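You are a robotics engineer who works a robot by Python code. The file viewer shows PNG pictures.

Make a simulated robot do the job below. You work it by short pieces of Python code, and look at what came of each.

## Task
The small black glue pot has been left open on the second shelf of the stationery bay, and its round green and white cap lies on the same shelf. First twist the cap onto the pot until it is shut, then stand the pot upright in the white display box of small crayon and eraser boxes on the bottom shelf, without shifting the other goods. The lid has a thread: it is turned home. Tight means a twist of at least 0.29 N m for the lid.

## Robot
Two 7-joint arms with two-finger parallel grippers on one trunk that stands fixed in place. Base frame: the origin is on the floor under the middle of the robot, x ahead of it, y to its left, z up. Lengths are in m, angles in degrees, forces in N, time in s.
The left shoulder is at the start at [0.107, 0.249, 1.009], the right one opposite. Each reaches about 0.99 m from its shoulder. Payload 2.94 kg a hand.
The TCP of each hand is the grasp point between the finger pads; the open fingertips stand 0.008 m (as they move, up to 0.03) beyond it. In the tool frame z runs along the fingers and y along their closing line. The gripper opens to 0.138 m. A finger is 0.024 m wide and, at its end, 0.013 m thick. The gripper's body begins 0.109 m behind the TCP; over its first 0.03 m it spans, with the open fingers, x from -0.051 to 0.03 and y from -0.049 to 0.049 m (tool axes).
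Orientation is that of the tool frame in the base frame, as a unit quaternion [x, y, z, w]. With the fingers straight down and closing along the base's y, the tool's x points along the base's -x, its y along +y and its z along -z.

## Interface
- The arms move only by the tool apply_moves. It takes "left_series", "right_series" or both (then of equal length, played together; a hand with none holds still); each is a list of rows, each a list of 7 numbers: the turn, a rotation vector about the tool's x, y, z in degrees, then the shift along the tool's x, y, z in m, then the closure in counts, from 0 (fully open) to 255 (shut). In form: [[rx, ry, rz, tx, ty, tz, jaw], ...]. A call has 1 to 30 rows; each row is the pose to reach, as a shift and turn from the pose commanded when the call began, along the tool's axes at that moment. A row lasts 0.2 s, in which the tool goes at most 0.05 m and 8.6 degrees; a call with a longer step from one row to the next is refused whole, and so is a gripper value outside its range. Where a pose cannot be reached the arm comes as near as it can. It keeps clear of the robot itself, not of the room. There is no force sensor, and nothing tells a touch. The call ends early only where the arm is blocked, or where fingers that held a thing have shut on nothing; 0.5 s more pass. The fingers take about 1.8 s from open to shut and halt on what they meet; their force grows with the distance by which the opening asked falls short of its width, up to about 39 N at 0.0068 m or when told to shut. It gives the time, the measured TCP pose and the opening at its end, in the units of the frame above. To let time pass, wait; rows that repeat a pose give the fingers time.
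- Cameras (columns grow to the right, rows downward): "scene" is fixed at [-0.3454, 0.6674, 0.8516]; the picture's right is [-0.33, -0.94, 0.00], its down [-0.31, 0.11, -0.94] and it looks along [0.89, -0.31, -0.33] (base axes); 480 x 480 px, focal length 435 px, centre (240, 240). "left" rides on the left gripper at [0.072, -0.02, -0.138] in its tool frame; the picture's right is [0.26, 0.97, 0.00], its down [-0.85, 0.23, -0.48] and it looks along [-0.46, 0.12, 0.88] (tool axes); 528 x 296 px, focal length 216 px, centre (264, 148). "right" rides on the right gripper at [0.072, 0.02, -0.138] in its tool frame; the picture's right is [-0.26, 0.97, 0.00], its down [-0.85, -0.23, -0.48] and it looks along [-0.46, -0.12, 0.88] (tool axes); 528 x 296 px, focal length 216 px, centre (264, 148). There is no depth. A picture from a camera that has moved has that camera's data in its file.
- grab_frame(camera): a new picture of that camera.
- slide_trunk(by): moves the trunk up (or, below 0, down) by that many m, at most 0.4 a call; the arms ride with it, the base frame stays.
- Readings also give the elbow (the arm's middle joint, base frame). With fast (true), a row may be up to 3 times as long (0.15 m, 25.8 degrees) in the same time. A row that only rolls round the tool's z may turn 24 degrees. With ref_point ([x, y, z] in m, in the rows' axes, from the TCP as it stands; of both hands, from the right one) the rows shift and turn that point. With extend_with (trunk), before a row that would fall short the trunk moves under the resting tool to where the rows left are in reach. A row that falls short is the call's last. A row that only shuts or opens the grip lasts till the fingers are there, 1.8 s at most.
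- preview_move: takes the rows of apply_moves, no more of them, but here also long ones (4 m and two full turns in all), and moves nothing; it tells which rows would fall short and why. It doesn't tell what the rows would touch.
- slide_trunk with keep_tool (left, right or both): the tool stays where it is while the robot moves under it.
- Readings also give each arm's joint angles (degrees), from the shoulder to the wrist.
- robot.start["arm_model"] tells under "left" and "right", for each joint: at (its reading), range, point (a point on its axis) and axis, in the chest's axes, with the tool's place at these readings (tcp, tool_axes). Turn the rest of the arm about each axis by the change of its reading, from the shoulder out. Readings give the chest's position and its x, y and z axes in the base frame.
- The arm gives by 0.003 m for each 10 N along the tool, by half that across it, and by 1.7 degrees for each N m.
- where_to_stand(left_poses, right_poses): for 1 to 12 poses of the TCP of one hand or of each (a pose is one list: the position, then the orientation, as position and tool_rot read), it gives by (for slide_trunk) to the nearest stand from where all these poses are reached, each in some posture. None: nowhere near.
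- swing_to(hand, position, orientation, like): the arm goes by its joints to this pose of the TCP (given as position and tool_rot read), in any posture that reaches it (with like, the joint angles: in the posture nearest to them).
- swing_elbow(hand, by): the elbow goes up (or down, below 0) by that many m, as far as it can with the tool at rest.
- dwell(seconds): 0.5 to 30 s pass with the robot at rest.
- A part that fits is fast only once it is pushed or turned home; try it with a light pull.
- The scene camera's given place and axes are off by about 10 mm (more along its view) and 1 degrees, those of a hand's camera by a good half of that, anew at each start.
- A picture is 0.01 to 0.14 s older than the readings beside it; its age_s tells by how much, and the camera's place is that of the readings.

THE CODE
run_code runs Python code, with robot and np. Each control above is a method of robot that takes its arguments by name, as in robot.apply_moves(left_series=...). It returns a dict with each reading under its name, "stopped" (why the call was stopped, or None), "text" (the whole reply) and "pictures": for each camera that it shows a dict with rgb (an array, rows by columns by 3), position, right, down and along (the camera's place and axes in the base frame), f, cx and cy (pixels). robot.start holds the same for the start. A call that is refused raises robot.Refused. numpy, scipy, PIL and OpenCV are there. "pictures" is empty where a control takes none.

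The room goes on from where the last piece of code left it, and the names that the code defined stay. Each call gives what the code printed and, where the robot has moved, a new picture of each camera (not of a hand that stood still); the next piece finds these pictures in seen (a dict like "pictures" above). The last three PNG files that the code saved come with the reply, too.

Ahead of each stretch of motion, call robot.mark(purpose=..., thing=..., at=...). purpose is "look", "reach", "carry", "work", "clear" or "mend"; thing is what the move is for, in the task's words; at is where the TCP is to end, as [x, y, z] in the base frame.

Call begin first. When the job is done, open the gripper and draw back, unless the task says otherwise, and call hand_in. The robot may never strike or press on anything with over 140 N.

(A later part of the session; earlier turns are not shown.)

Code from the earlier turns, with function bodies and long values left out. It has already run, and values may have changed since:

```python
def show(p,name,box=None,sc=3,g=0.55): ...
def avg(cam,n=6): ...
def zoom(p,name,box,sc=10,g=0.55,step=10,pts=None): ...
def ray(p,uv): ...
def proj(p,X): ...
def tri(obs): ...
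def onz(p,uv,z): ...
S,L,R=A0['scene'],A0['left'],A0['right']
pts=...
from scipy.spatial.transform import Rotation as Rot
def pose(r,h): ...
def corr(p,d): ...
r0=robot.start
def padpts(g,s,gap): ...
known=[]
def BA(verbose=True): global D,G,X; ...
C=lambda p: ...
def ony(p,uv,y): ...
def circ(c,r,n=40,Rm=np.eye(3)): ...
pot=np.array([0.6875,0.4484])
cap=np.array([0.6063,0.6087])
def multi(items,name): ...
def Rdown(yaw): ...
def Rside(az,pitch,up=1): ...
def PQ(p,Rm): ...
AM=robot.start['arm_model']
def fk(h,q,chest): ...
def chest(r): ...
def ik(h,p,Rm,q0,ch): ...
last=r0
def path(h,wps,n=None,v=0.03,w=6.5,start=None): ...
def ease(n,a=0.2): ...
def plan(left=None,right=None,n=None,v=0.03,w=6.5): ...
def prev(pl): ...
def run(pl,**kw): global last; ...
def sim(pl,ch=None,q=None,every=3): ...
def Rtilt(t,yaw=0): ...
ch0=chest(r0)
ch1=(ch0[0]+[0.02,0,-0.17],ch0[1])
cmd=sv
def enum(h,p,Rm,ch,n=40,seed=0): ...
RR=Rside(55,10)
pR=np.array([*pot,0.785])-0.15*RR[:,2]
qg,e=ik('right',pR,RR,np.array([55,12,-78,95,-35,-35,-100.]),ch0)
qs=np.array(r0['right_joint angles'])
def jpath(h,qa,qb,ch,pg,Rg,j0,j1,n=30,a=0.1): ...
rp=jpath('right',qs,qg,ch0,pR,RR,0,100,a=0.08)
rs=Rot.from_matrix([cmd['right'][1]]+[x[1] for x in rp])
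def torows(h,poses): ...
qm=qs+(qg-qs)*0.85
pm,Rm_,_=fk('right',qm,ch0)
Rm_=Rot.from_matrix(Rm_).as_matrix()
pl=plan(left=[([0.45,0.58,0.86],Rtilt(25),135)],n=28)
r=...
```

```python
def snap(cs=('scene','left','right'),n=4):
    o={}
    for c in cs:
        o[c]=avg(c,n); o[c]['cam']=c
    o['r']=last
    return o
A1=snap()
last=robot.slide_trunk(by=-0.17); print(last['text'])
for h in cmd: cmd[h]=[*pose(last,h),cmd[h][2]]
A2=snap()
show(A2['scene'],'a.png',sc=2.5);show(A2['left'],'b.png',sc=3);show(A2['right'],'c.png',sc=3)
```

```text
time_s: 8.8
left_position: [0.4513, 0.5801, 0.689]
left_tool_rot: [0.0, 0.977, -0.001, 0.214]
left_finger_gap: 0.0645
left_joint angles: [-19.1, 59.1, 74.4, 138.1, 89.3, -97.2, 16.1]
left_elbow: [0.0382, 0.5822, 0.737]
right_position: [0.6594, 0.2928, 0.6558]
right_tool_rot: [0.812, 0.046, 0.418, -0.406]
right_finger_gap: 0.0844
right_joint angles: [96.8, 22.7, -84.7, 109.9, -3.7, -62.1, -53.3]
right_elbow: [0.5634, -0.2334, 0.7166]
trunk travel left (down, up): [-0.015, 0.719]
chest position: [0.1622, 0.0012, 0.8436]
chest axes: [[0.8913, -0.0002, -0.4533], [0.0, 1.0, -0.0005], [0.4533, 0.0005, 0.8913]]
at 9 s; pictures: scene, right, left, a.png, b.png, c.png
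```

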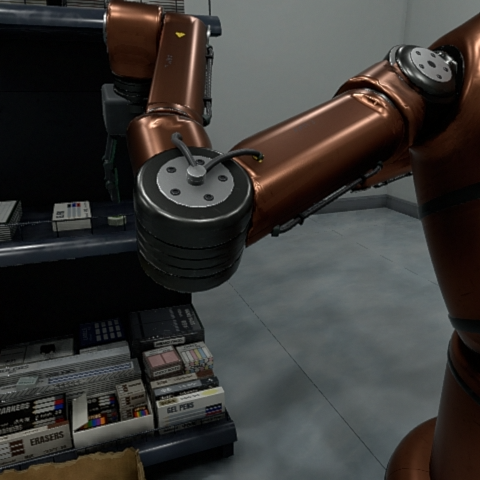

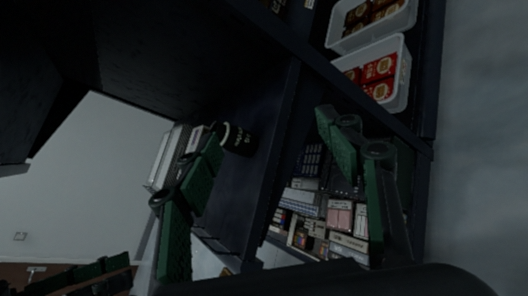

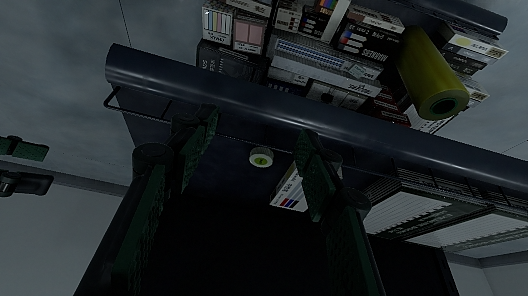

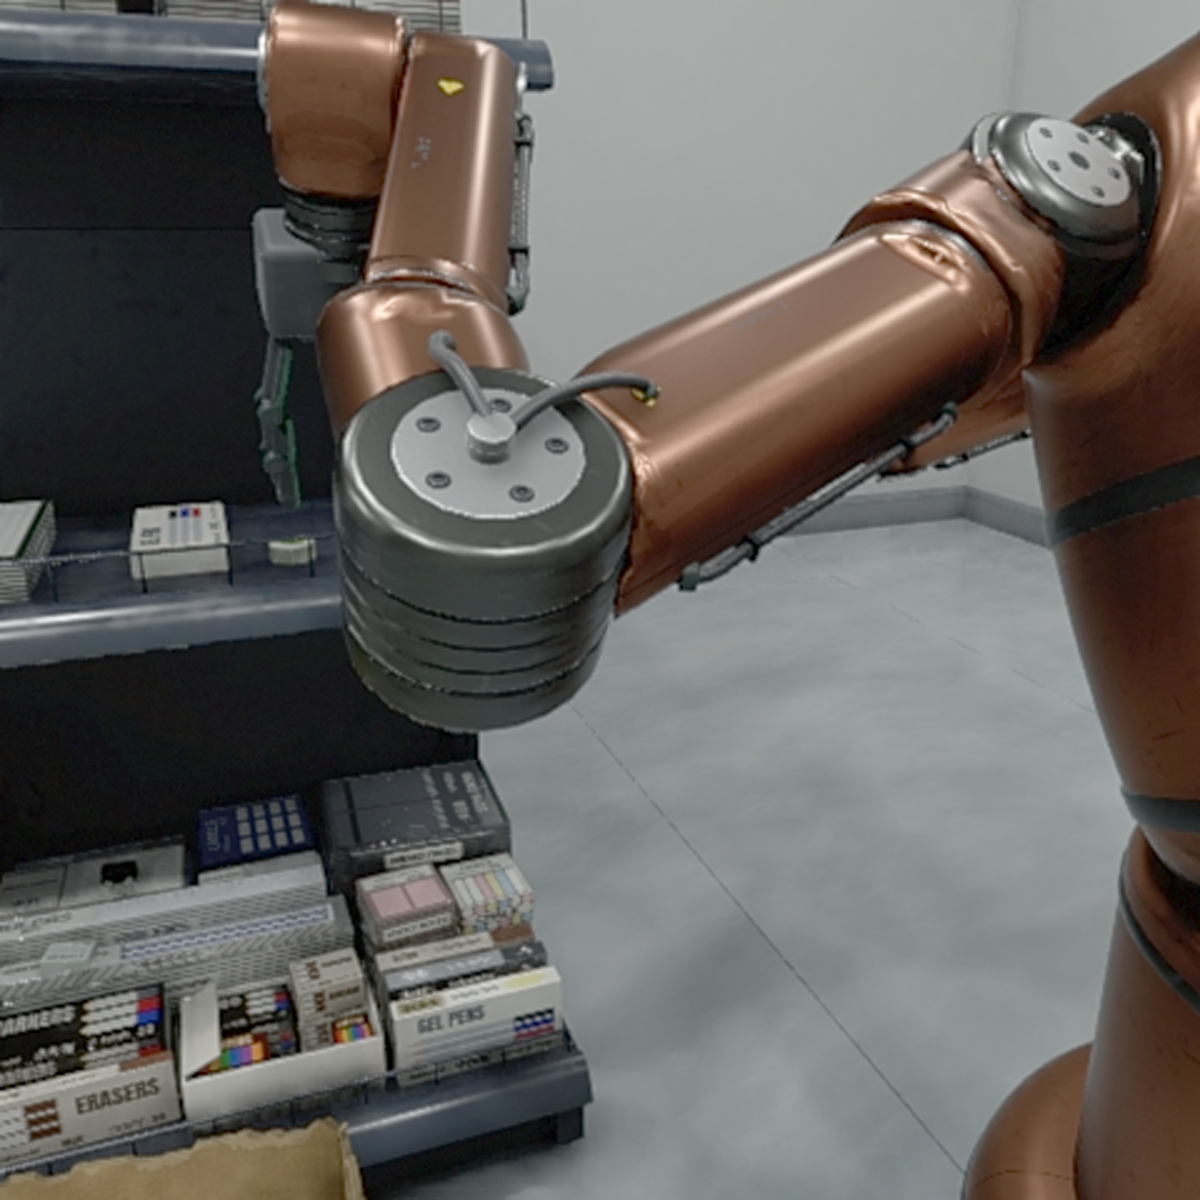

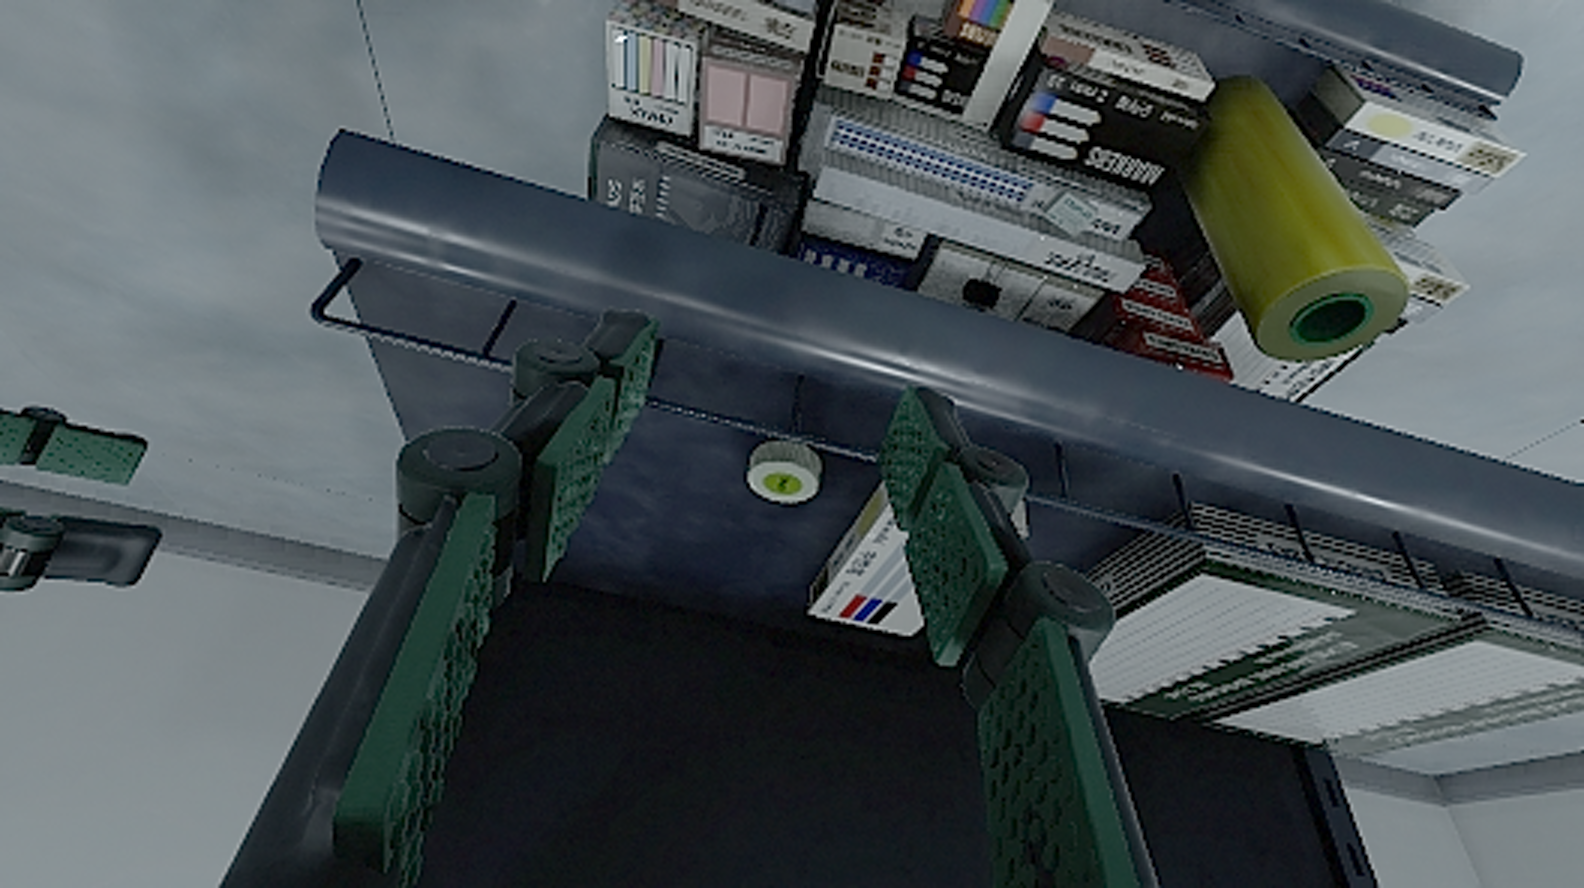

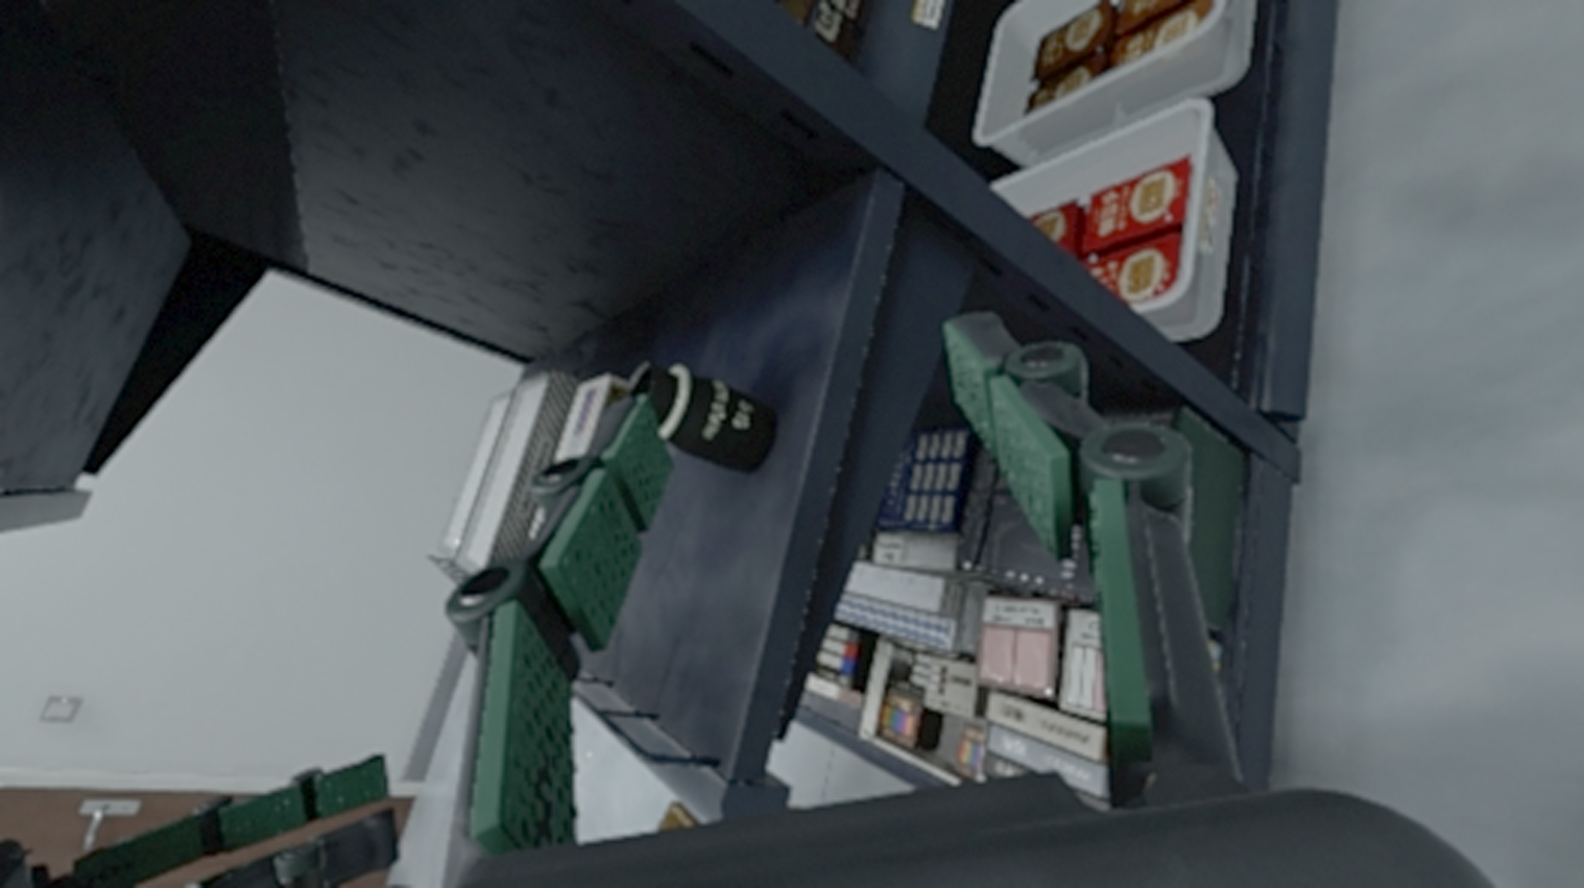

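```python
M=np.vstack([circ([*pot,0.579],0.0185),circ([*pot,0.6305],0.0185),circ([*pot,0.645],0.015),circ([*cap,0.593],0.019),circ([*cap,0.578],0.019)]+[X[k] for k in X if k.startswith('post')])
multi([(A2['left'],(240,138,282,176),14,M),(A1['left'],(254,74,290,108),14,M),(A1['right'],(284,148,330,186),12,M)],'a.png')
multi([(A2['right'],(198,112,266,166),12,M),(A2['left'],(95,75,185,130),10,M)],'b.png')
multi([(A2['left'],(185,95,230,165),10,None),(A2['left'],(285,120,330,190),10,None),(A2['right'],(305,95,350,165),10,None)],'c.png')
P=fk('left',last['left_joint angles'],chest(last))[2]; print(P[5],proj(C(S),P[5]), (P[5]-C(S)['position'])@C(S)['along']/435)
print(ony(C(S),(221,35.3),0.402),ony(C(S),(218.5,16.5),0.402))
```

```text
[0.341  0.5813 0.9238] [[132.9546  32.2943]] 0.001387098526313119
[0.5016 0.402  0.9445] [0.5153 0.402  0.9774]
at 9 s; pictures: a.png, b.png, c.png
```

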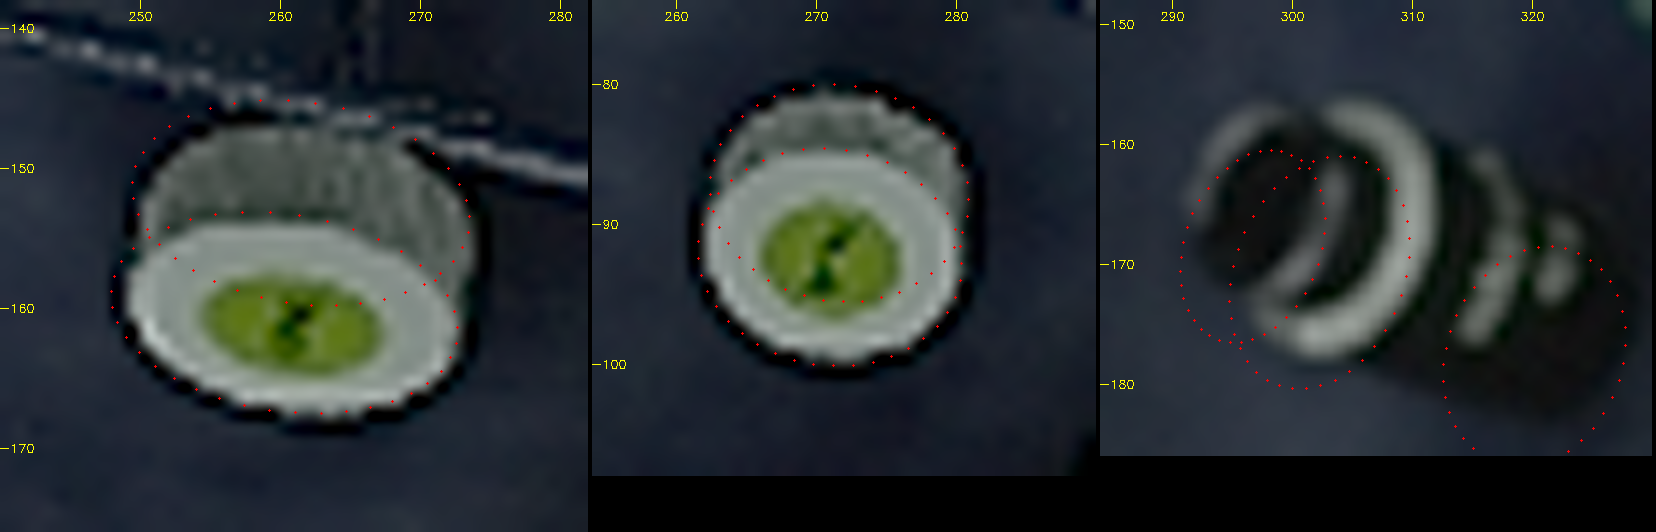

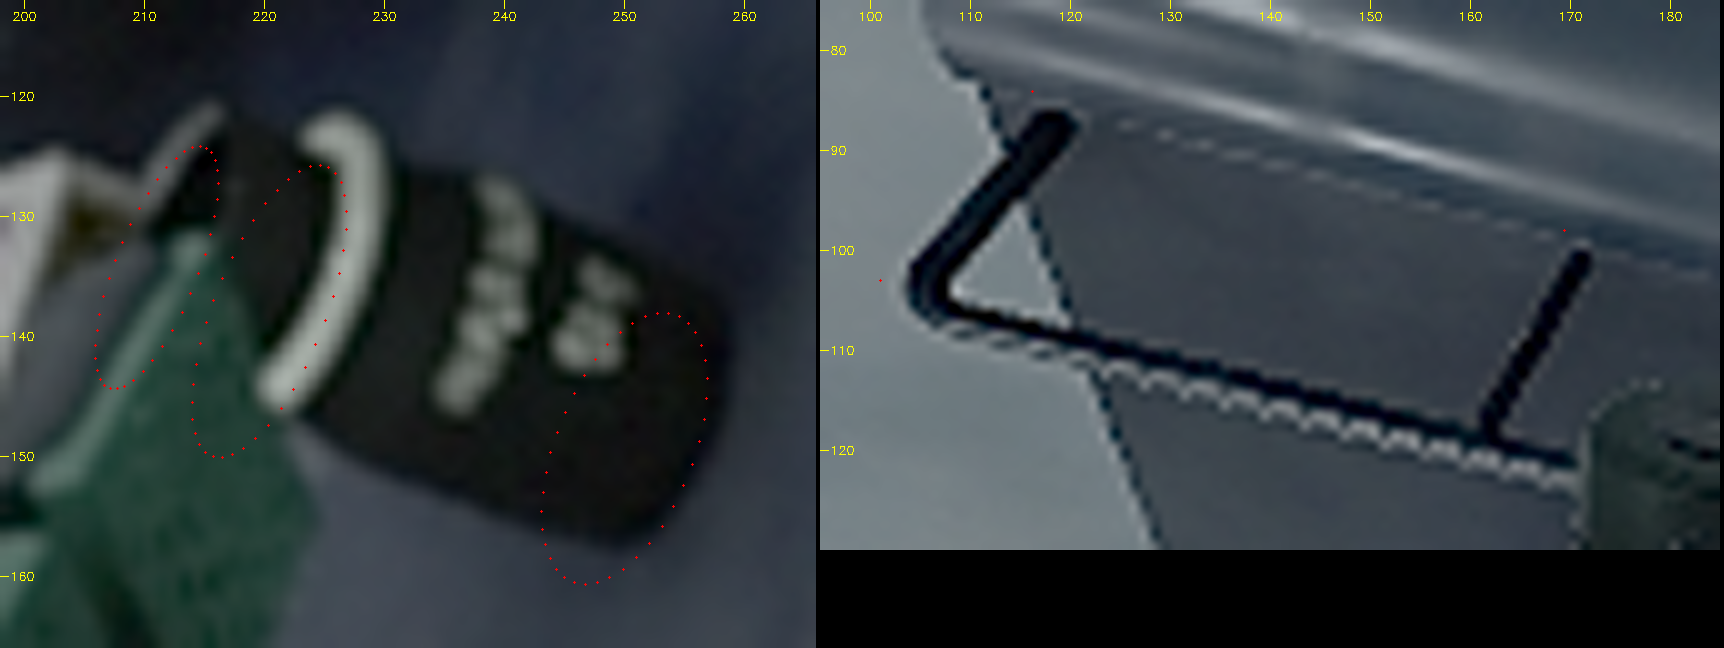

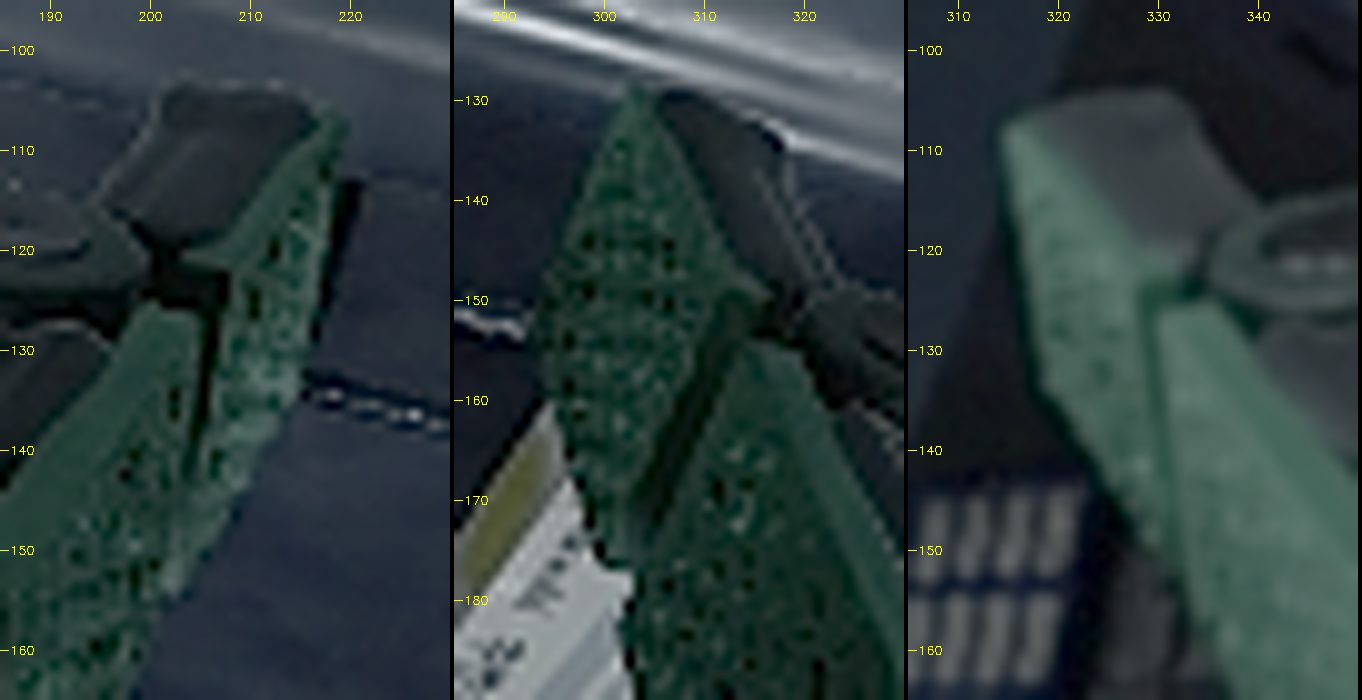

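```python
pts['cap']+=[(A2['left'],(260.8,161.0)),(A1['left'],(271.0,92.5))]
pts['ring']+=[(A1['right'],(303.6,167.0)),(A2['right'],(222.7,134.2))]
pts['top']+=[(A1['right'],(297.3,164.5))]
pts['potbase']+=[(A2['right'],(251.3,146.3))]
pts['post0b']+=[(A2['left'],(118.8,86.7))]
pts['post1b']+=[(A2['left'],(171.3,100.3))]
pts['post0t']+=[(A2['left'],(103.7,105.8))]
sol=BA()
def toolray(A,h,uv):
    o,d=ray(C(A[h]),uv); p,Rm=pose(A['r'],h); return Rm.T@(o-p),Rm.T@d
def tool_on(A,h,uv,ax,val):
    o,d=toolray(A,h,uv); return o+d*(val-o[ax])/d[ax]
for uv,x in [((220,106.5),.012),((215,134.5),-.012),((303,128.3),.012),((292.3,154),-.012)]: print('L',tool_on(A2,'left',uv,0,x))
for uv,x in [((314.2,107),.012),((318,134.5),-.012),((215.3,131),.012),((224.7,155),-.012)]: print('R',tool_on(A2,'right',uv,0,x))
# fingers as seen from the other hand
def fing(A,h,zt):
    p,Rm=pose(A['r'],h); g=A['r'][h+'_finger_gap']/2
    return p+np.array([[x,s*g,z] for x in(.012,-.012) for s in(1,-1) for z in (zt,zt-0.034)])@Rm.T
multi([(A2['right'],(85,240,145,296),12,fing(A2,'left',0.027)),(A2['left'],(0,130,65,205),10,fing(A2,'right',0.024))],'a.png')
multi([(A1['scene'],(215,45,335,130),10,fing(A1,'right',0.024))],'b.png')
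```

```text
rms 0.7373335563390453
scene [-0.0056  0.0035  0.0123] [0.5124 0.7207 0.2526]
left [0.0028 0.0002 0.0087] [-0.1017  0.426  -0.4597]
right [-0.0005  0.0016 -0.007 ] [-0.1207 -0.3542 -0.331 ]
[ 0.0075 -0.0269 -0.0326 -0.0667  0.0122  0.0117  0.0014  0.0026]
ring [0.6925 0.4481 0.6297] [[0.6, 0.3], [0.4, -0.1], [-0.0, 0.7], [-0.2, -0.0], [-0.1, 0.1]]
top [0.6916 0.4483 0.6447] [[0.6, 0.2], [0.4, 0.7], [0.2, 0.4], [0.3, 0.7]]
potbase [0.6917 0.4475 0.5803] [[0.0, 0.1], [0.3, -0.2], [-1.0, -0.4], [-0.6, -0.6]]
cap [0.609  0.6094 0.5925] [[-0.4, -0.4], [-0.1, -0.1], [-0.2, -0.6], [0.2, 0.3]]
post0b [0.545 0.41  0.578] [[-0.3, 0.3], [-0.4, 1.2], [0.3, 0.0], [-0.1, -0.5]]
post0t [0.5453 0.4104 0.6121] [[0.1, -0.4], [0.6, 0.6], [0.1, 0.4], [-0.1, -0.9]]
post1b [0.5448 0.4734 0.5775] [[-0.1, 0.1], [0.1, 0.9], [0.4, 0.2], [-0.2, -0.7]]
post2b [0.5438 0.536  0.5776] [[0.1, 0.2], [-0.1, 0.5], [-0.0, -0.3]]
post3b [0.5428 0.5997 0.5777] [[0.1, 0.1], [0.0, 0.1]]
back [0.8375 0.4029 0.5758] [[0.1, -0.6], [0.2, -0.0]]
gelpen_fl [0.4734 0.5694 0.1843] [[0.0, -0.0], [0.2, -0.0], [-0.1, 0.1]]
gelpen_fr [0.4747 0.4131 0.1843] [[-0.2, 0.0], [-0.3, 0.1], [-0.0, -0.1]]
yellow [0.4863 0.4457 0.1868] [[-0.2, -0.0], [-0.3, -0.1], [-0.1, -0.1]]
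brown [0.5598 0.4374 0.1832] [[-0.3, -0.1], [-0.1, -0.3], [-0.1, 0.1]]
cray1 [0.5056 0.6026 0.1572] [[0.2, 0.1], [0.0, 0.3], [0.1, -0.1]]
box_fl [0.4771 0.7472 0.1707] [[0.1, 0.1], [0.2, 0.2]]
box_fr [0.4753 0.5793 0.1701] [[0.3, -0.1], [0.7, 0.2]]
botcorner [0.4302 0.399  0.0794] [[-0.1, -0.1], [0.1, 0.1], [-0.5, -0.2]]
L [ 0.012  -0.0319  0.0247]
L [-0.012  -0.0316  0.0252]
L [0.012  0.0341 0.0255]
L [-0.012   0.0335  0.0247]
R [0.012  0.044  0.0195]
R [-0.012   0.0433  0.0185]
R [ 0.012  -0.0395  0.0212]
R [-0.012  -0.0398  0.0208]
at 9 s; pictures: a.png, b.png
```

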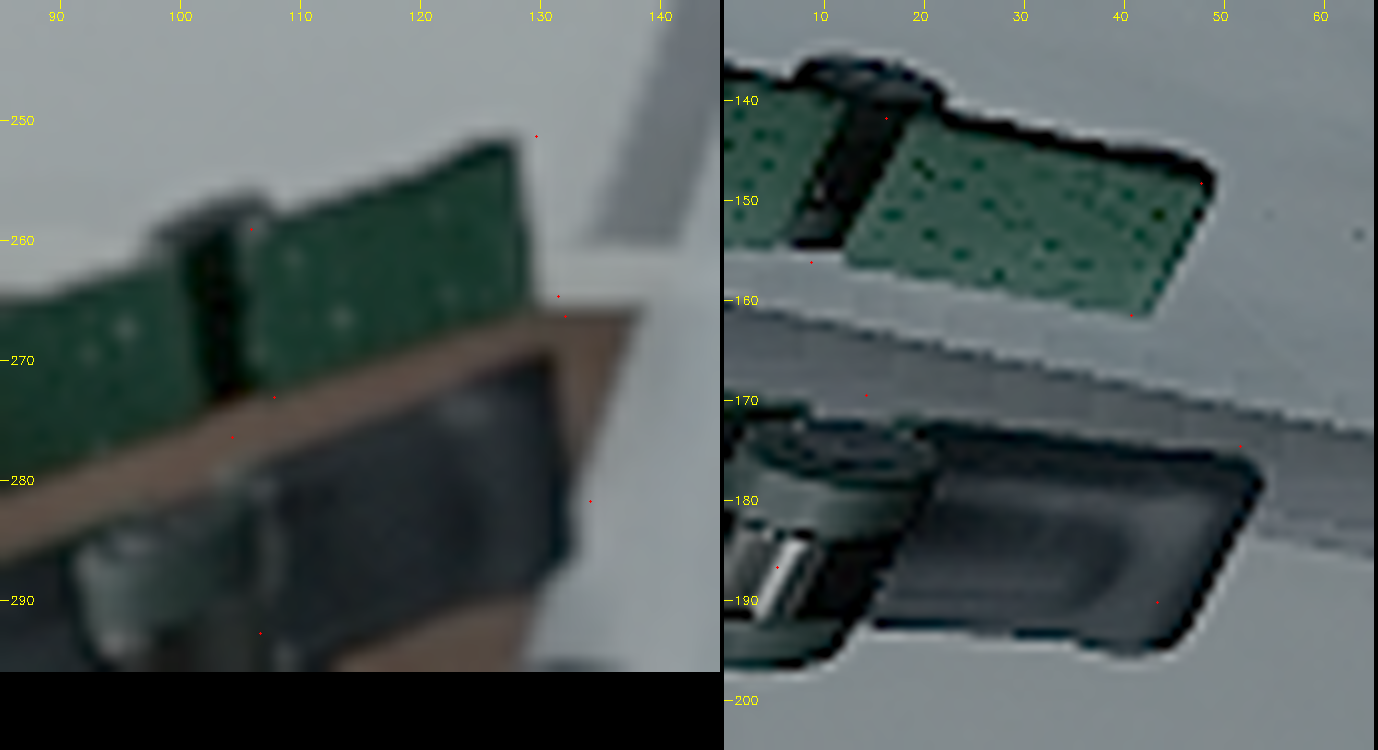

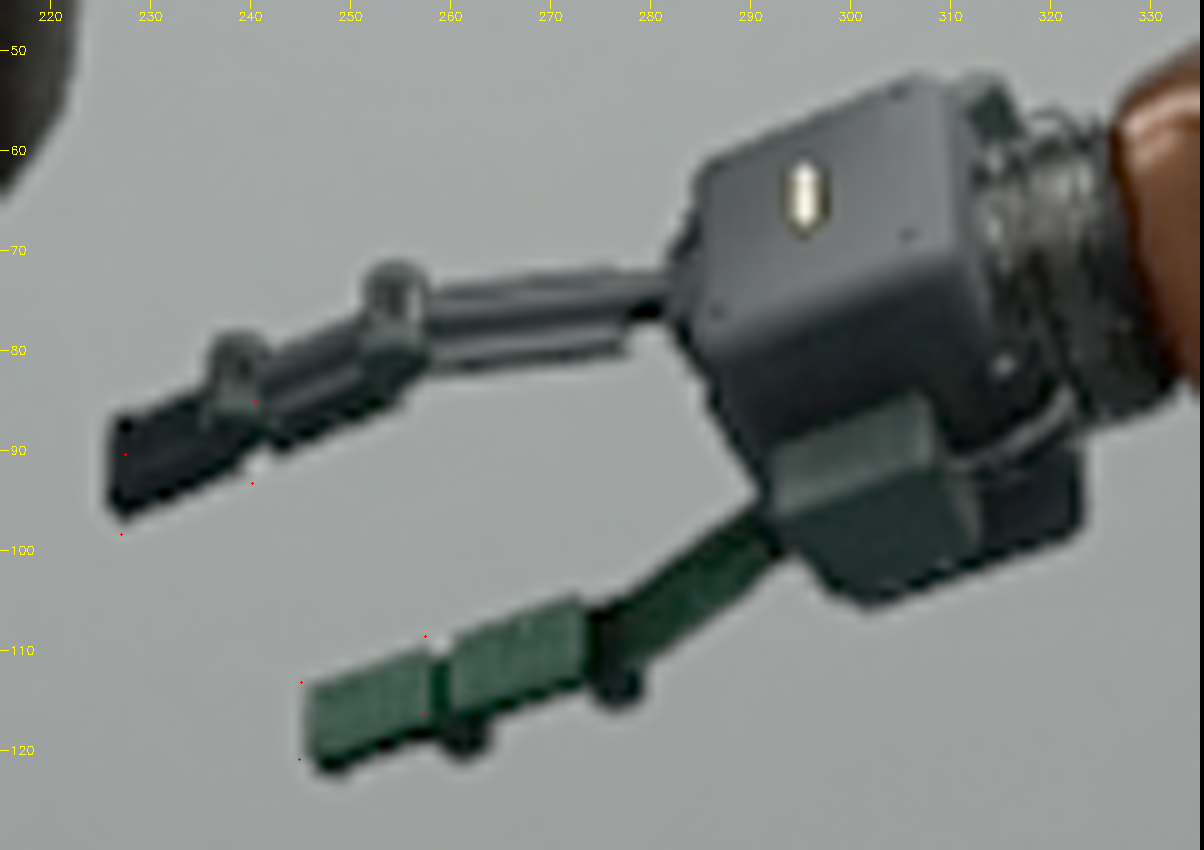

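```python
pot=np.array([0.692,0.448]);cap=np.array([0.609,0.6094])
RR=Rside(58,10); hd=np.array([np.cos(np.radians(58)),np.sin(np.radians(58)),0])
gR=np.array([*pot,0.601])-0.012*RR[:,2]
pl=plan(left=[([0.535,0.603,0.660],Rtilt(28),135),([0.585,0.6094,0.642],Rtilt(25),140),([*cap,0.622],Rtilt(0),145)],
        right=[(gR-0.115*hd+[0.01,0,0.028],RR,110),(gR-0.05*hd+[0,0,0.008],RR,120)],v=0.02,w=4)
q=sim(pl,every=2); r=prev(pl)
if 'every row' in r['text']:
    robot.mark(purpose='reach',thing='cap and glue pot',at=[*map(float,cap),0.61])
    r=run(pl)
    A3=snap()
    M=np.vstack([circ([*pot,0.579],0.0185),circ([*pot,0.630],0.0185),circ([*pot,0.645],0.015),circ([*cap,0.5925],0.0185),circ([*cap,0.578],0.0185)])
    multi([(A3['left'],(200,90,320,190),7,M),(A3['right'],(200,50,330,180),7,M)],'a.png')
    multi([(A3['scene'],(70,0,250,260),5,np.vstack([fing(A3,'left',0.0257),fing(A3,'right',0.024)]))],'b.png')
```

```text
left 0 [0.453 0.581 0.688] [-19.  60.  73. 138.  89. -97.  16.] e0.0 elb [0.038 0.584 0.736] wr [0.346 0.581 0.922]
left 2 [0.47  0.587 0.683] [-18.  61.  70. 136.  87. -95.  16.] e0.0 elb [0.048 0.588 0.737] wr [0.36  0.587 0.915]
left 4 [0.501 0.596 0.672] [-16.  63.  65. 133.  83. -91.  16.] e0.0 elb [0.066 0.595 0.739] wr [0.386 0.596 0.901]
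left 6 [0.534 0.603 0.66 ] [-14.  66.  59. 129.  80. -87.  15.] e0.0 elb [0.085 0.602 0.742] wr [0.414 0.603 0.887]
left 8 [0.572 0.608 0.648] [-10.  72.  52. 123.  79. -84.  17.] e0.0 elb [0.12  0.613 0.762] wr [0.459 0.608 0.878]
left 10 [0.591 0.609 0.638] [ -8.  78.  47. 118.  81. -84.  18.] e0.0 elb [0.149 0.621 0.786] wr [0.496 0.609 0.877]
left 12 [0.6   0.609 0.631] [ -6.  85.  41. 113.  86. -85.  18.] e0.0 elb [0.182 0.625 0.82 ] wr [0.536 0.609 0.88 ]
left 14 [0.607 0.609 0.625] [ -4.  93.  34. 107.  92. -85.  18.] e0.0 elb [0.215 0.623 0.86 ] wr [0.573 0.609 0.88 ]
left 16 [0.609 0.609 0.622] [ -2. 101.  27. 102.  99. -84.  17.] e0.0 elb [0.242 0.615 0.899] wr [0.6   0.609 0.879]
left 18 [0.609 0.609 0.622] [ -2. 104.  25. 100. 102. -83.  16.] e0.0 elb [0.252 0.609 0.915] wr [0.609 0.609 0.879]
right 0 [0.659 0.293 0.656] [ 97.  23. -85. 110.  -4. -62. -54.] e0.0 elb [ 0.563 -0.232  0.72 ] wr [0.494 0.113 0.738]
right 2 [0.653 0.293 0.655] [ 97.  23. -86. 110.  -6. -61. -55.] e0.0 elb [ 0.565 -0.233  0.723] wr [0.489 0.111 0.733]
right 4 [0.645 0.296 0.654] [ 99.  24. -89. 110.  -9. -60. -58.] e0.0 elb [ 0.567 -0.234  0.729] wr [0.484 0.108 0.724]
right 6 [0.639 0.302 0.65 ] [100.  24. -92. 109. -13. -58. -61.] e0.0 elb [ 0.569 -0.232  0.736] wr [0.483 0.108 0.713]
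right 8 [0.636 0.311 0.646] [101.  23. -94. 107. -16. -55. -63.] e0.0 elb [ 0.571 -0.228  0.742] wr [0.486 0.111 0.702]
right 10 [0.635 0.322 0.64 ] [102.  23. -96. 104. -20. -52. -66.] e0.0 elb [ 0.572 -0.221  0.749] wr [0.491 0.116 0.691]
right 12 [0.635 0.335 0.634] [104.  21. -98. 101. -23. -49. -68.] e0.0 elb [ 0.573 -0.212  0.754] wr [0.498 0.123 0.68 ]
right 14 [0.64  0.355 0.625] [104.  19. -99.  96. -25. -46. -68.] e0.0 elb [ 0.57  -0.194  0.752] wr [0.505 0.141 0.67 ]
right 16 [0.654 0.385 0.615] [104.  14. -98.  87. -25. -43. -67.] e0.0 elb [ 0.563 -0.167  0.743] wr [0.52  0.171 0.659]
right 18 [0.659 0.396 0.611] [104.  13. -98.  84. -26. -41. -66.] e0.0 elb [ 0.56  -0.158  0.74 ] wr [0.525 0.181 0.656]
every row is in reach
time_s: 13.8
left_position: [0.6065, 0.6103, 0.6235]
left_tool_rot: [-0.001, 1.0, 0.0, 0.002]
left_finger_gap: 0.0619
left_joint angles: [-0.9, 102.2, 25.6, 101.2, 100.1, -84.9, 16.1]
left_elbow: [0.245, 0.6125, 0.9051]
right_position: [0.6589, 0.3952, 0.6101]
right_tool_rot: [0.67, 0.371, 0.564, -0.309]
right_finger_gap: 0.074
right_joint angles: [103.6, 12.5, -98.0, 84.8, -25.3, -42.0, -66.6]
right_elbow: [0.5606, -0.1552, 0.7391]
left joints allow a turn about the tool's z of: [190.0, -150.0]
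right joints allow a turn about the tool's z of: [170.0, -170.0]
trunk travel left (down, up): [-0.015, 0.719]
chest position: [0.162, 0.0014, 0.844]
chest axes: [[0.8916, -0.0003, -0.4527], [0.0, 1.0, -0.0006], [0.4527, 0.0006, 0.8916]]
left err mm [-2.5  0.9  1.5] deg [-0.     -0.2292  0.1146]
right err mm [-0.3416 -0.3756 -0.9838] deg [-0.1003 -0.2366 -0.2636]
at 14 s; pictures: scene, right, left, a.png, b.png
```

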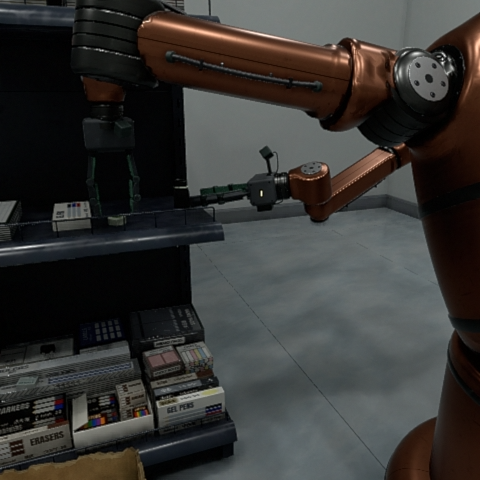

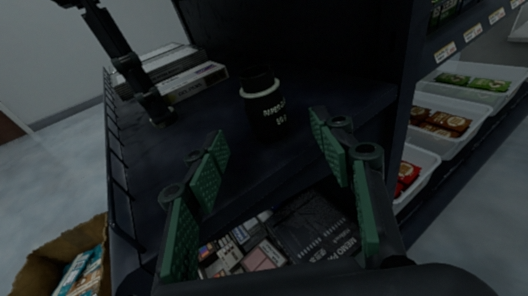

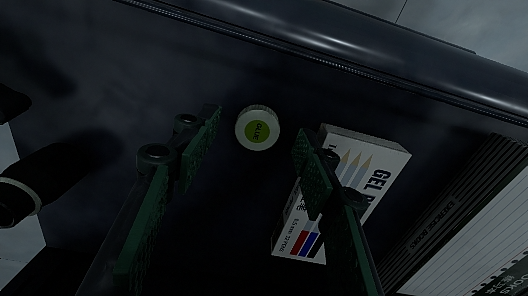

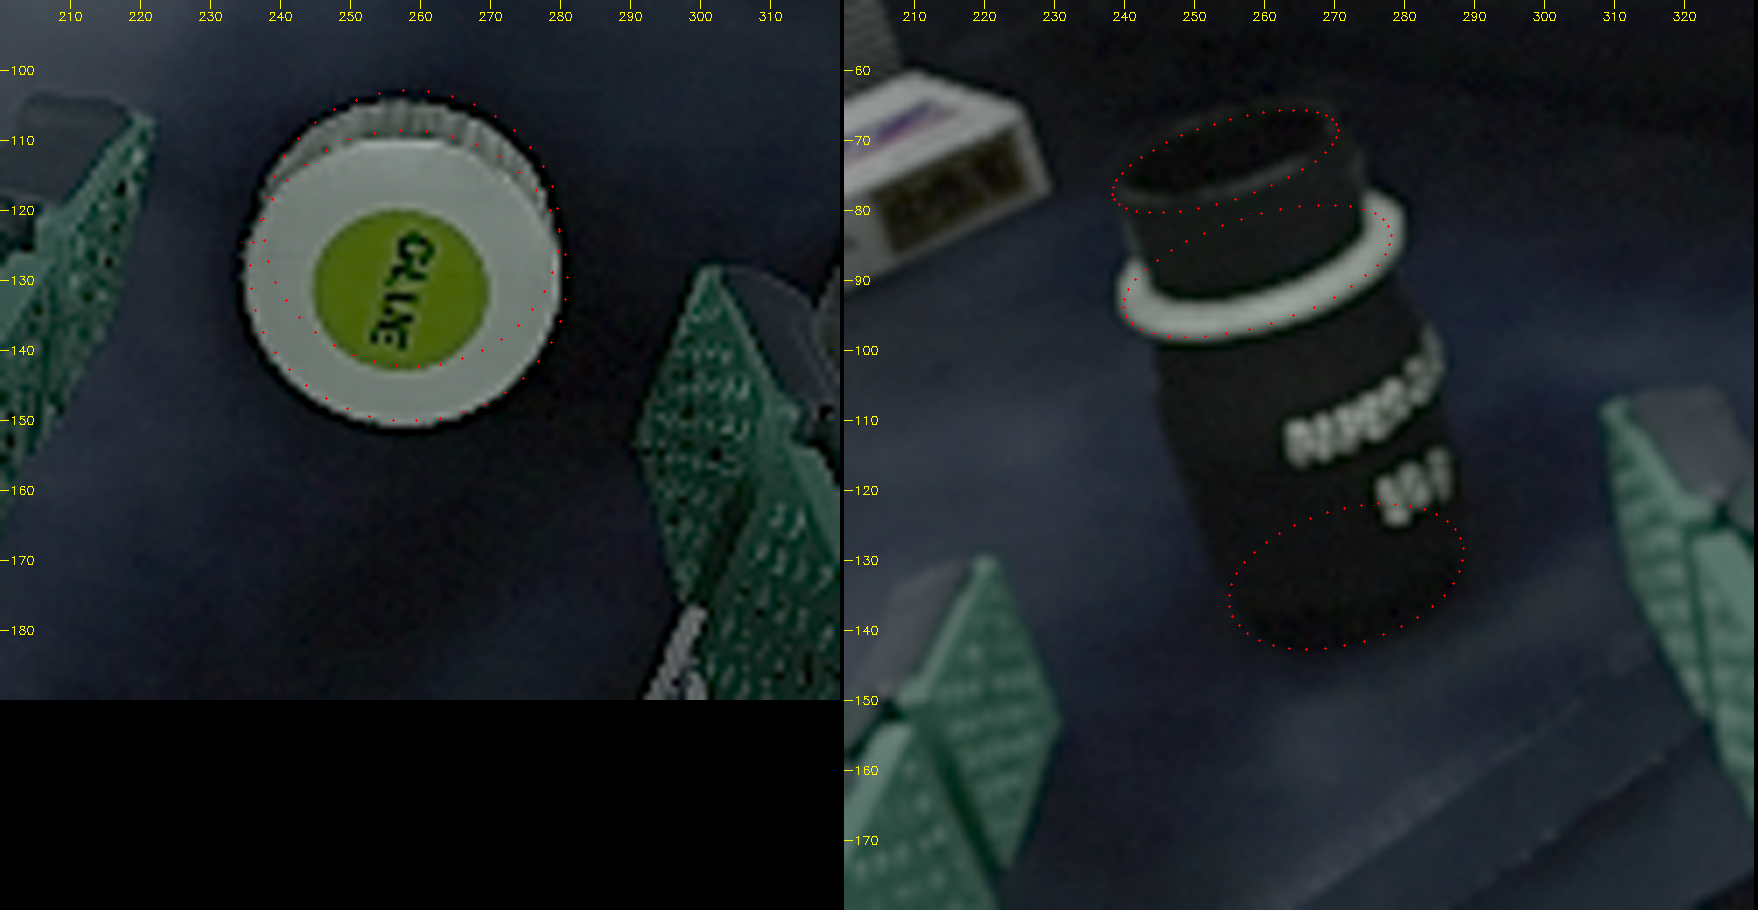

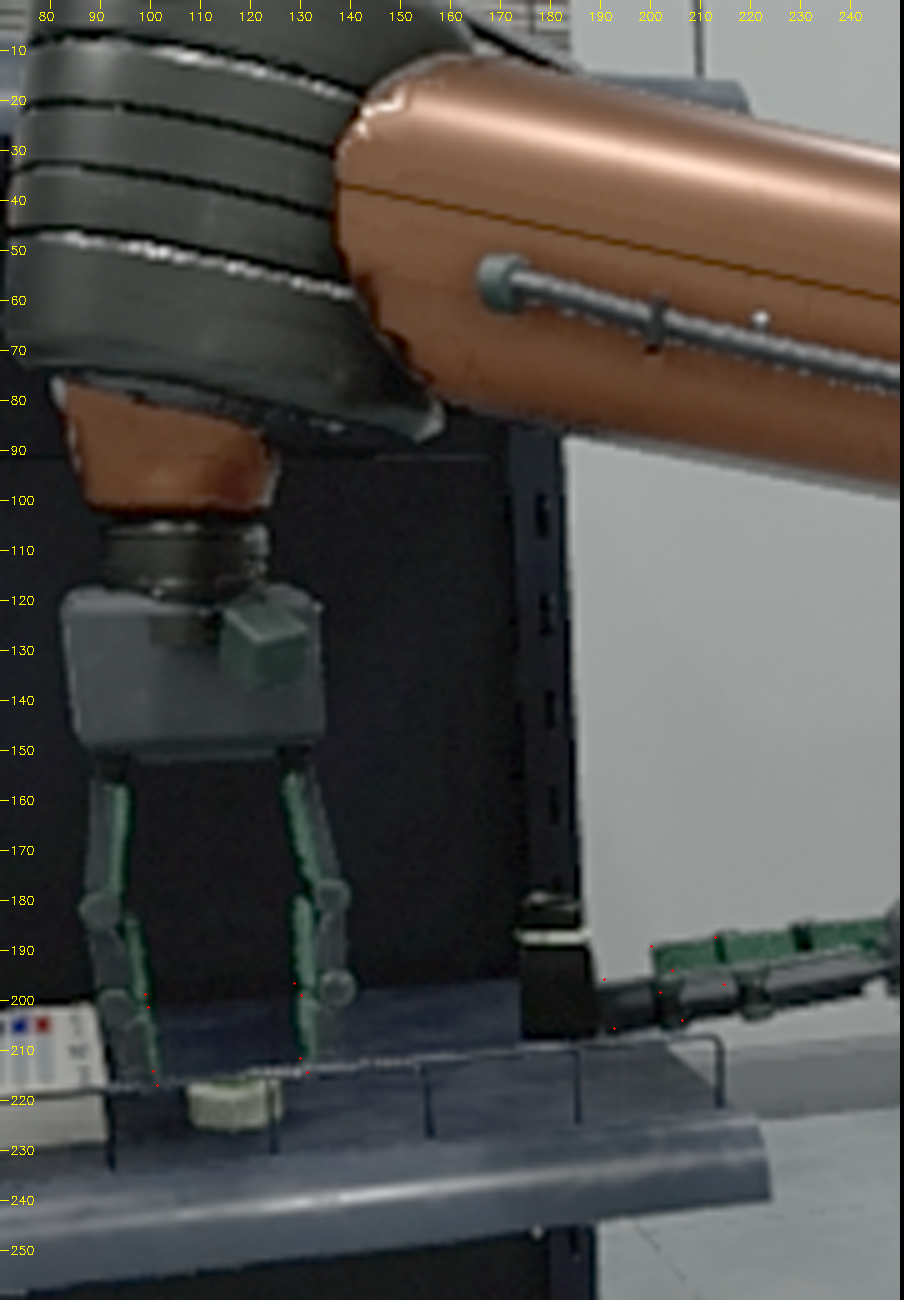

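```python
c0=proj(C(A3['left']),[*cap,0.5925])[0]; print(c0)
pts['cap']+=[(A3['left'],(257.3,131.9))]
pts['top']+=[(A3['right'],tuple(proj(C(A3['right']),[*pot,0.645])[0]+[0.3,-0.7]))]
pts['ring']+=[(A3['right'],tuple(proj(C(A3['right']),[*pot,0.630])[0]+[0.5,-0.6]))]
for A,h,zt,ob in[(A2,'left',0.025,[((220,106.5),.012,-1),((215,134.5),-.012,-1),((303,128.3),.012,1),((292.3,154),-.012,1)]),
  (A2,'right',0.022,[((314.2,107),.012,1),((318,134.5),-.012,1),((215.3,131),.012,-1),((224.7,155),-.012,-1)])]:
    p,Rm=pose(A['r'],h)
    for uv,x,s_ in ob: known.append((A[h],uv,p+Rm@[x,s_*A['r'][h+'_finger_gap']/2,zt]))
sol=BA()
for h,k in(('left','cap'),('right','ring'),('right','top')):
    p,Rm=pose(last,h); print(k,Rm.T@(X[k]-p))
for uv,x in [((222.2,107),.012),((301.3,127.5),.012),((290,153.5),-.012)]: print('L',tool_on(A3,'left',uv,0,x))
for uv,x in [((308,107.5),.012),((220.8,129),.012),((231.3,153),-.012)]: print('R',tool_on(A3,'right',uv,0,x))
M=np.vstack([circ(X['cap'],0.0185),circ([*X['cap'][:2],0.578],0.0185),fing(A3,'left',0.0255)])
multi([(A3['right'],(125,80,195,140),12,M),(A3['scene'],(85,185,145,240),12,M)],'a.png')
```

```text
[258.3871 130.3377]
rms 0.8750459330290333
scene [-0.006   0.0044  0.0135] [0.5884 0.7623 0.2396]
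left [ 0.0031 -0.0002  0.0089] [-0.1808  0.3151 -0.4703]
right [-0.0007  0.0012 -0.0069] [-0.2144 -0.3521 -0.3502]
[ 0.0077 -0.0265 -0.0322 -0.0663  0.0122  0.0117  0.0015  0.0028]
ring [0.6922 0.4474 0.6304] [[0.6, 0.1], [0.4, -0.2], [0.1, 0.7], [-0.2, -0.1], [-0.4, -0.1], [0.1, 0.2]]
top [0.692  0.4476 0.6456] [[0.6, -0.1], [0.3, 0.8], [0.3, 0.7], [0.3, 0.3], [-0.1, 0.2]]
potbase [0.6917 0.4469 0.5808] [[0.1, 0.1], [0.3, -0.3], [-1.0, -0.4], [-0.6, -0.8]]
cap [0.6106 0.6089 0.5919] [[-0.5, -0.2], [-0.3, 0.2], [-0.5, -0.5], [0.1, 0.5], [0.1, -0.1]]
post0b [0.5452 0.4095 0.5781] [[-0.3, 0.4], [-0.3, 1.1], [0.3, 0.0], [-0.2, -0.5]]
post0t [0.5455 0.41   0.6122] [[0.1, -0.3], [0.6, 0.6], [0.1, 0.4], [-0.1, -0.8]]
post1b [0.5451 0.4729 0.5776] [[-0.1, 0.2], [0.1, 0.9], [0.5, 0.2], [-0.3, -0.6]]
post2b [0.5441 0.5354 0.5777] [[0.1, 0.2], [-0.1, 0.5], [0.0, -0.3]]
post3b [0.5433 0.5991 0.5778] [[0.1, 0.1], [0.0, 0.1]]
back [0.8384 0.4021 0.576 ] [[0.1, -0.5], [0.2, -0.0]]
gelpen_fl [0.4744 0.5684 0.1846] [[0.1, -0.1], [0.3, -0.1], [-0.1, 0.1]]
gelpen_fr [0.4757 0.4123 0.1847] [[-0.1, 0.0], [-0.3, 0.0], [-0.0, -0.1]]
yellow [0.4872 0.4448 0.1873] [[-0.2, -0.0], [-0.3, -0.1], [-0.1, -0.1]]
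brown [0.5607 0.4365 0.1838] [[-0.3, -0.1], [-0.1, -0.3], [-0.2, 0.1]]
cray1 [0.5066 0.6016 0.1576] [[0.2, 0.1], [0.1, 0.2], [0.1, -0.1]]
box_fl [0.4784 0.7461 0.1707] [[0.2, 0.1], [0.2, 0.2]]
box_fr [0.4765 0.5783 0.1702] [[0.3, -0.0], [0.7, 0.2]]
botcorner [0.4313 0.3981 0.0798] [[-0.1, -0.1], [0.2, 0.1], [-0.5, -0.2]]
cap [-0.004  -0.0014  0.0316]
ring [0.0307 0.0004 0.0575]
top [0.0457 0.0001 0.0549]
L [ 0.012  -0.0322  0.0234]
L [0.012  0.0298 0.0242]
L [-0.012   0.0286  0.0233]
R [0.012  0.0375 0.0254]
R [ 0.012  -0.0388  0.0265]
R [-0.012  -0.0372  0.0242]
at 14 s; pictures: a.png
```

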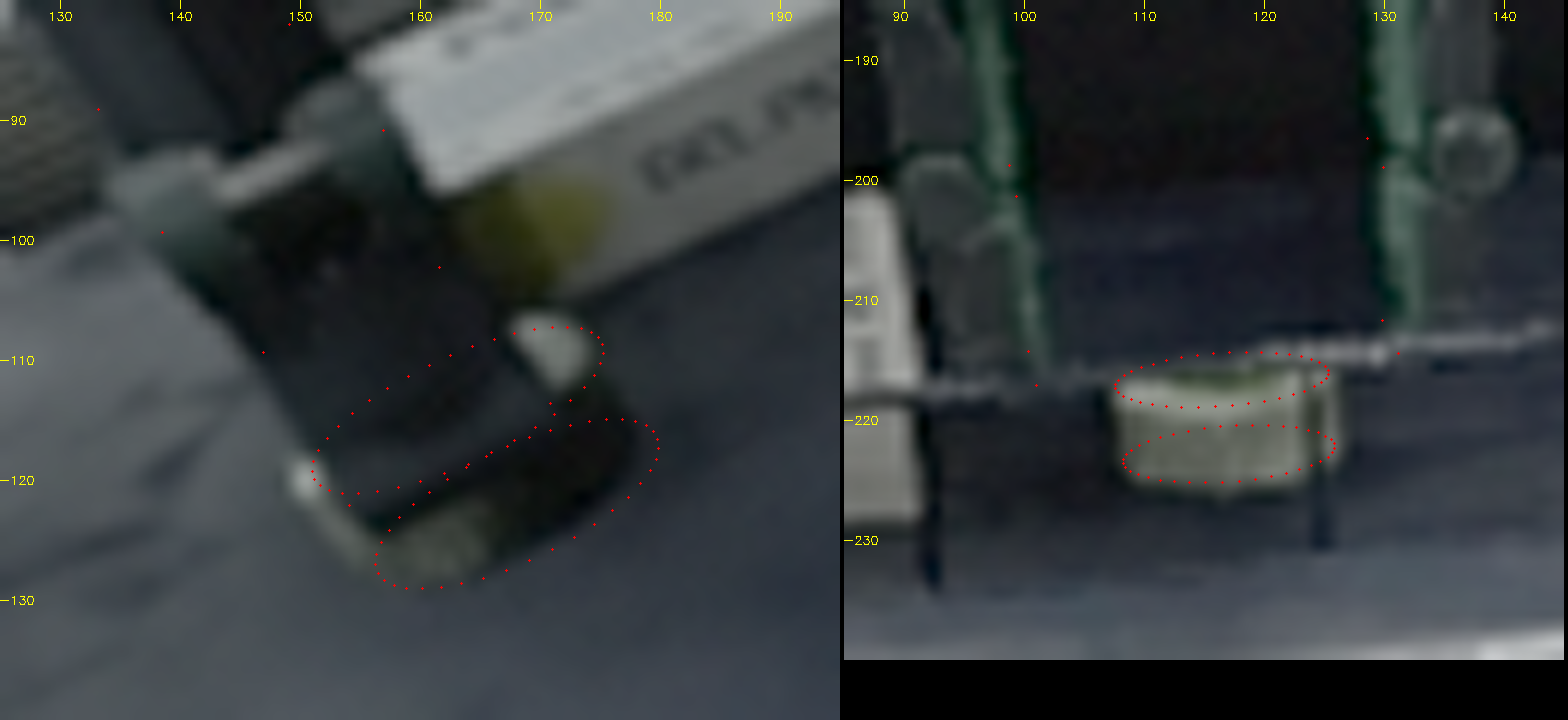

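```python
def sync(hs=('left','right')):
    for h in hs: cmd[h]=[*pose(last,h),cmd[h][2]]
sync()
pot=np.array([0.692,0.4474]);cap=np.array([0.6102,0.609])
gR=np.array([*pot,0.6005])-0.012*RR[:,2]
pl=plan(left=[([*cap,0.609],Rtilt(0),158)],right=[(gR,RR,140)],n=6)
robot.mark(purpose='reach',thing='cap and glue pot',at=[*map(float,cap),0.609])
for h in pl: pl[h].append((pl[h][-1][0],pl[h][-1][1],255))
r=run(pl)
A4=snap()
M=np.vstack([circ([*pot,0.579],0.0185),circ([*pot,0.6304],0.0195),circ([*pot,0.6456],0.015),circ([*cap,0.592],0.0185),circ([*cap,0.5775],0.0185)])
multi([(A4['left'],(200,90,320,190),7,M),(A4['right'],(200,50,330,200),6,M)],'a.png')
show(A4['right'],'b.png',sc=3)
```

```text
time_s: 16.5
left_position: [0.61, 0.6092, 0.6091]
left_tool_rot: [-0.001, 1.0, -0.002, -0.002]
left_finger_gap: 0.0361
left_joint angles: [-0.7, 105.6, 20.6, 100.4, 102.5, -80.1, 15.5]
left_elbow: [0.2565, 0.6105, 0.9238]
right_position: [0.6856, 0.437, 0.6035]
right_tool_rot: [0.668, 0.372, 0.564, -0.313]
right_finger_gap: 0.0373
right_joint angles: [102.9, 6.0, -95.8, 70.7, -28.1, -33.9, -63.8]
right_elbow: [0.5459, -0.1167, 0.7275]
left joints allow a turn about the tool's z of: [190.0, -150.0]
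right joints allow a turn about the tool's z of: [160.0, -170.0]
trunk travel left (down, up): [-0.015, 0.719]
chest position: [0.1621, 0.0015, 0.844]
chest axes: [[0.8916, -0.0004, -0.4528], [0.0, 1.0, -0.0008], [0.4528, 0.0007, 0.8916]]
left err mm [-0.2  0.2  0.1] deg [-0.2292  0.2292  0.1146]
right err mm [-0.1376 -0.378   0.9162] deg [ 0.2137 -0.2308  0.1559]
at 16 s; pictures: scene, right, left, a.png, b.png
```

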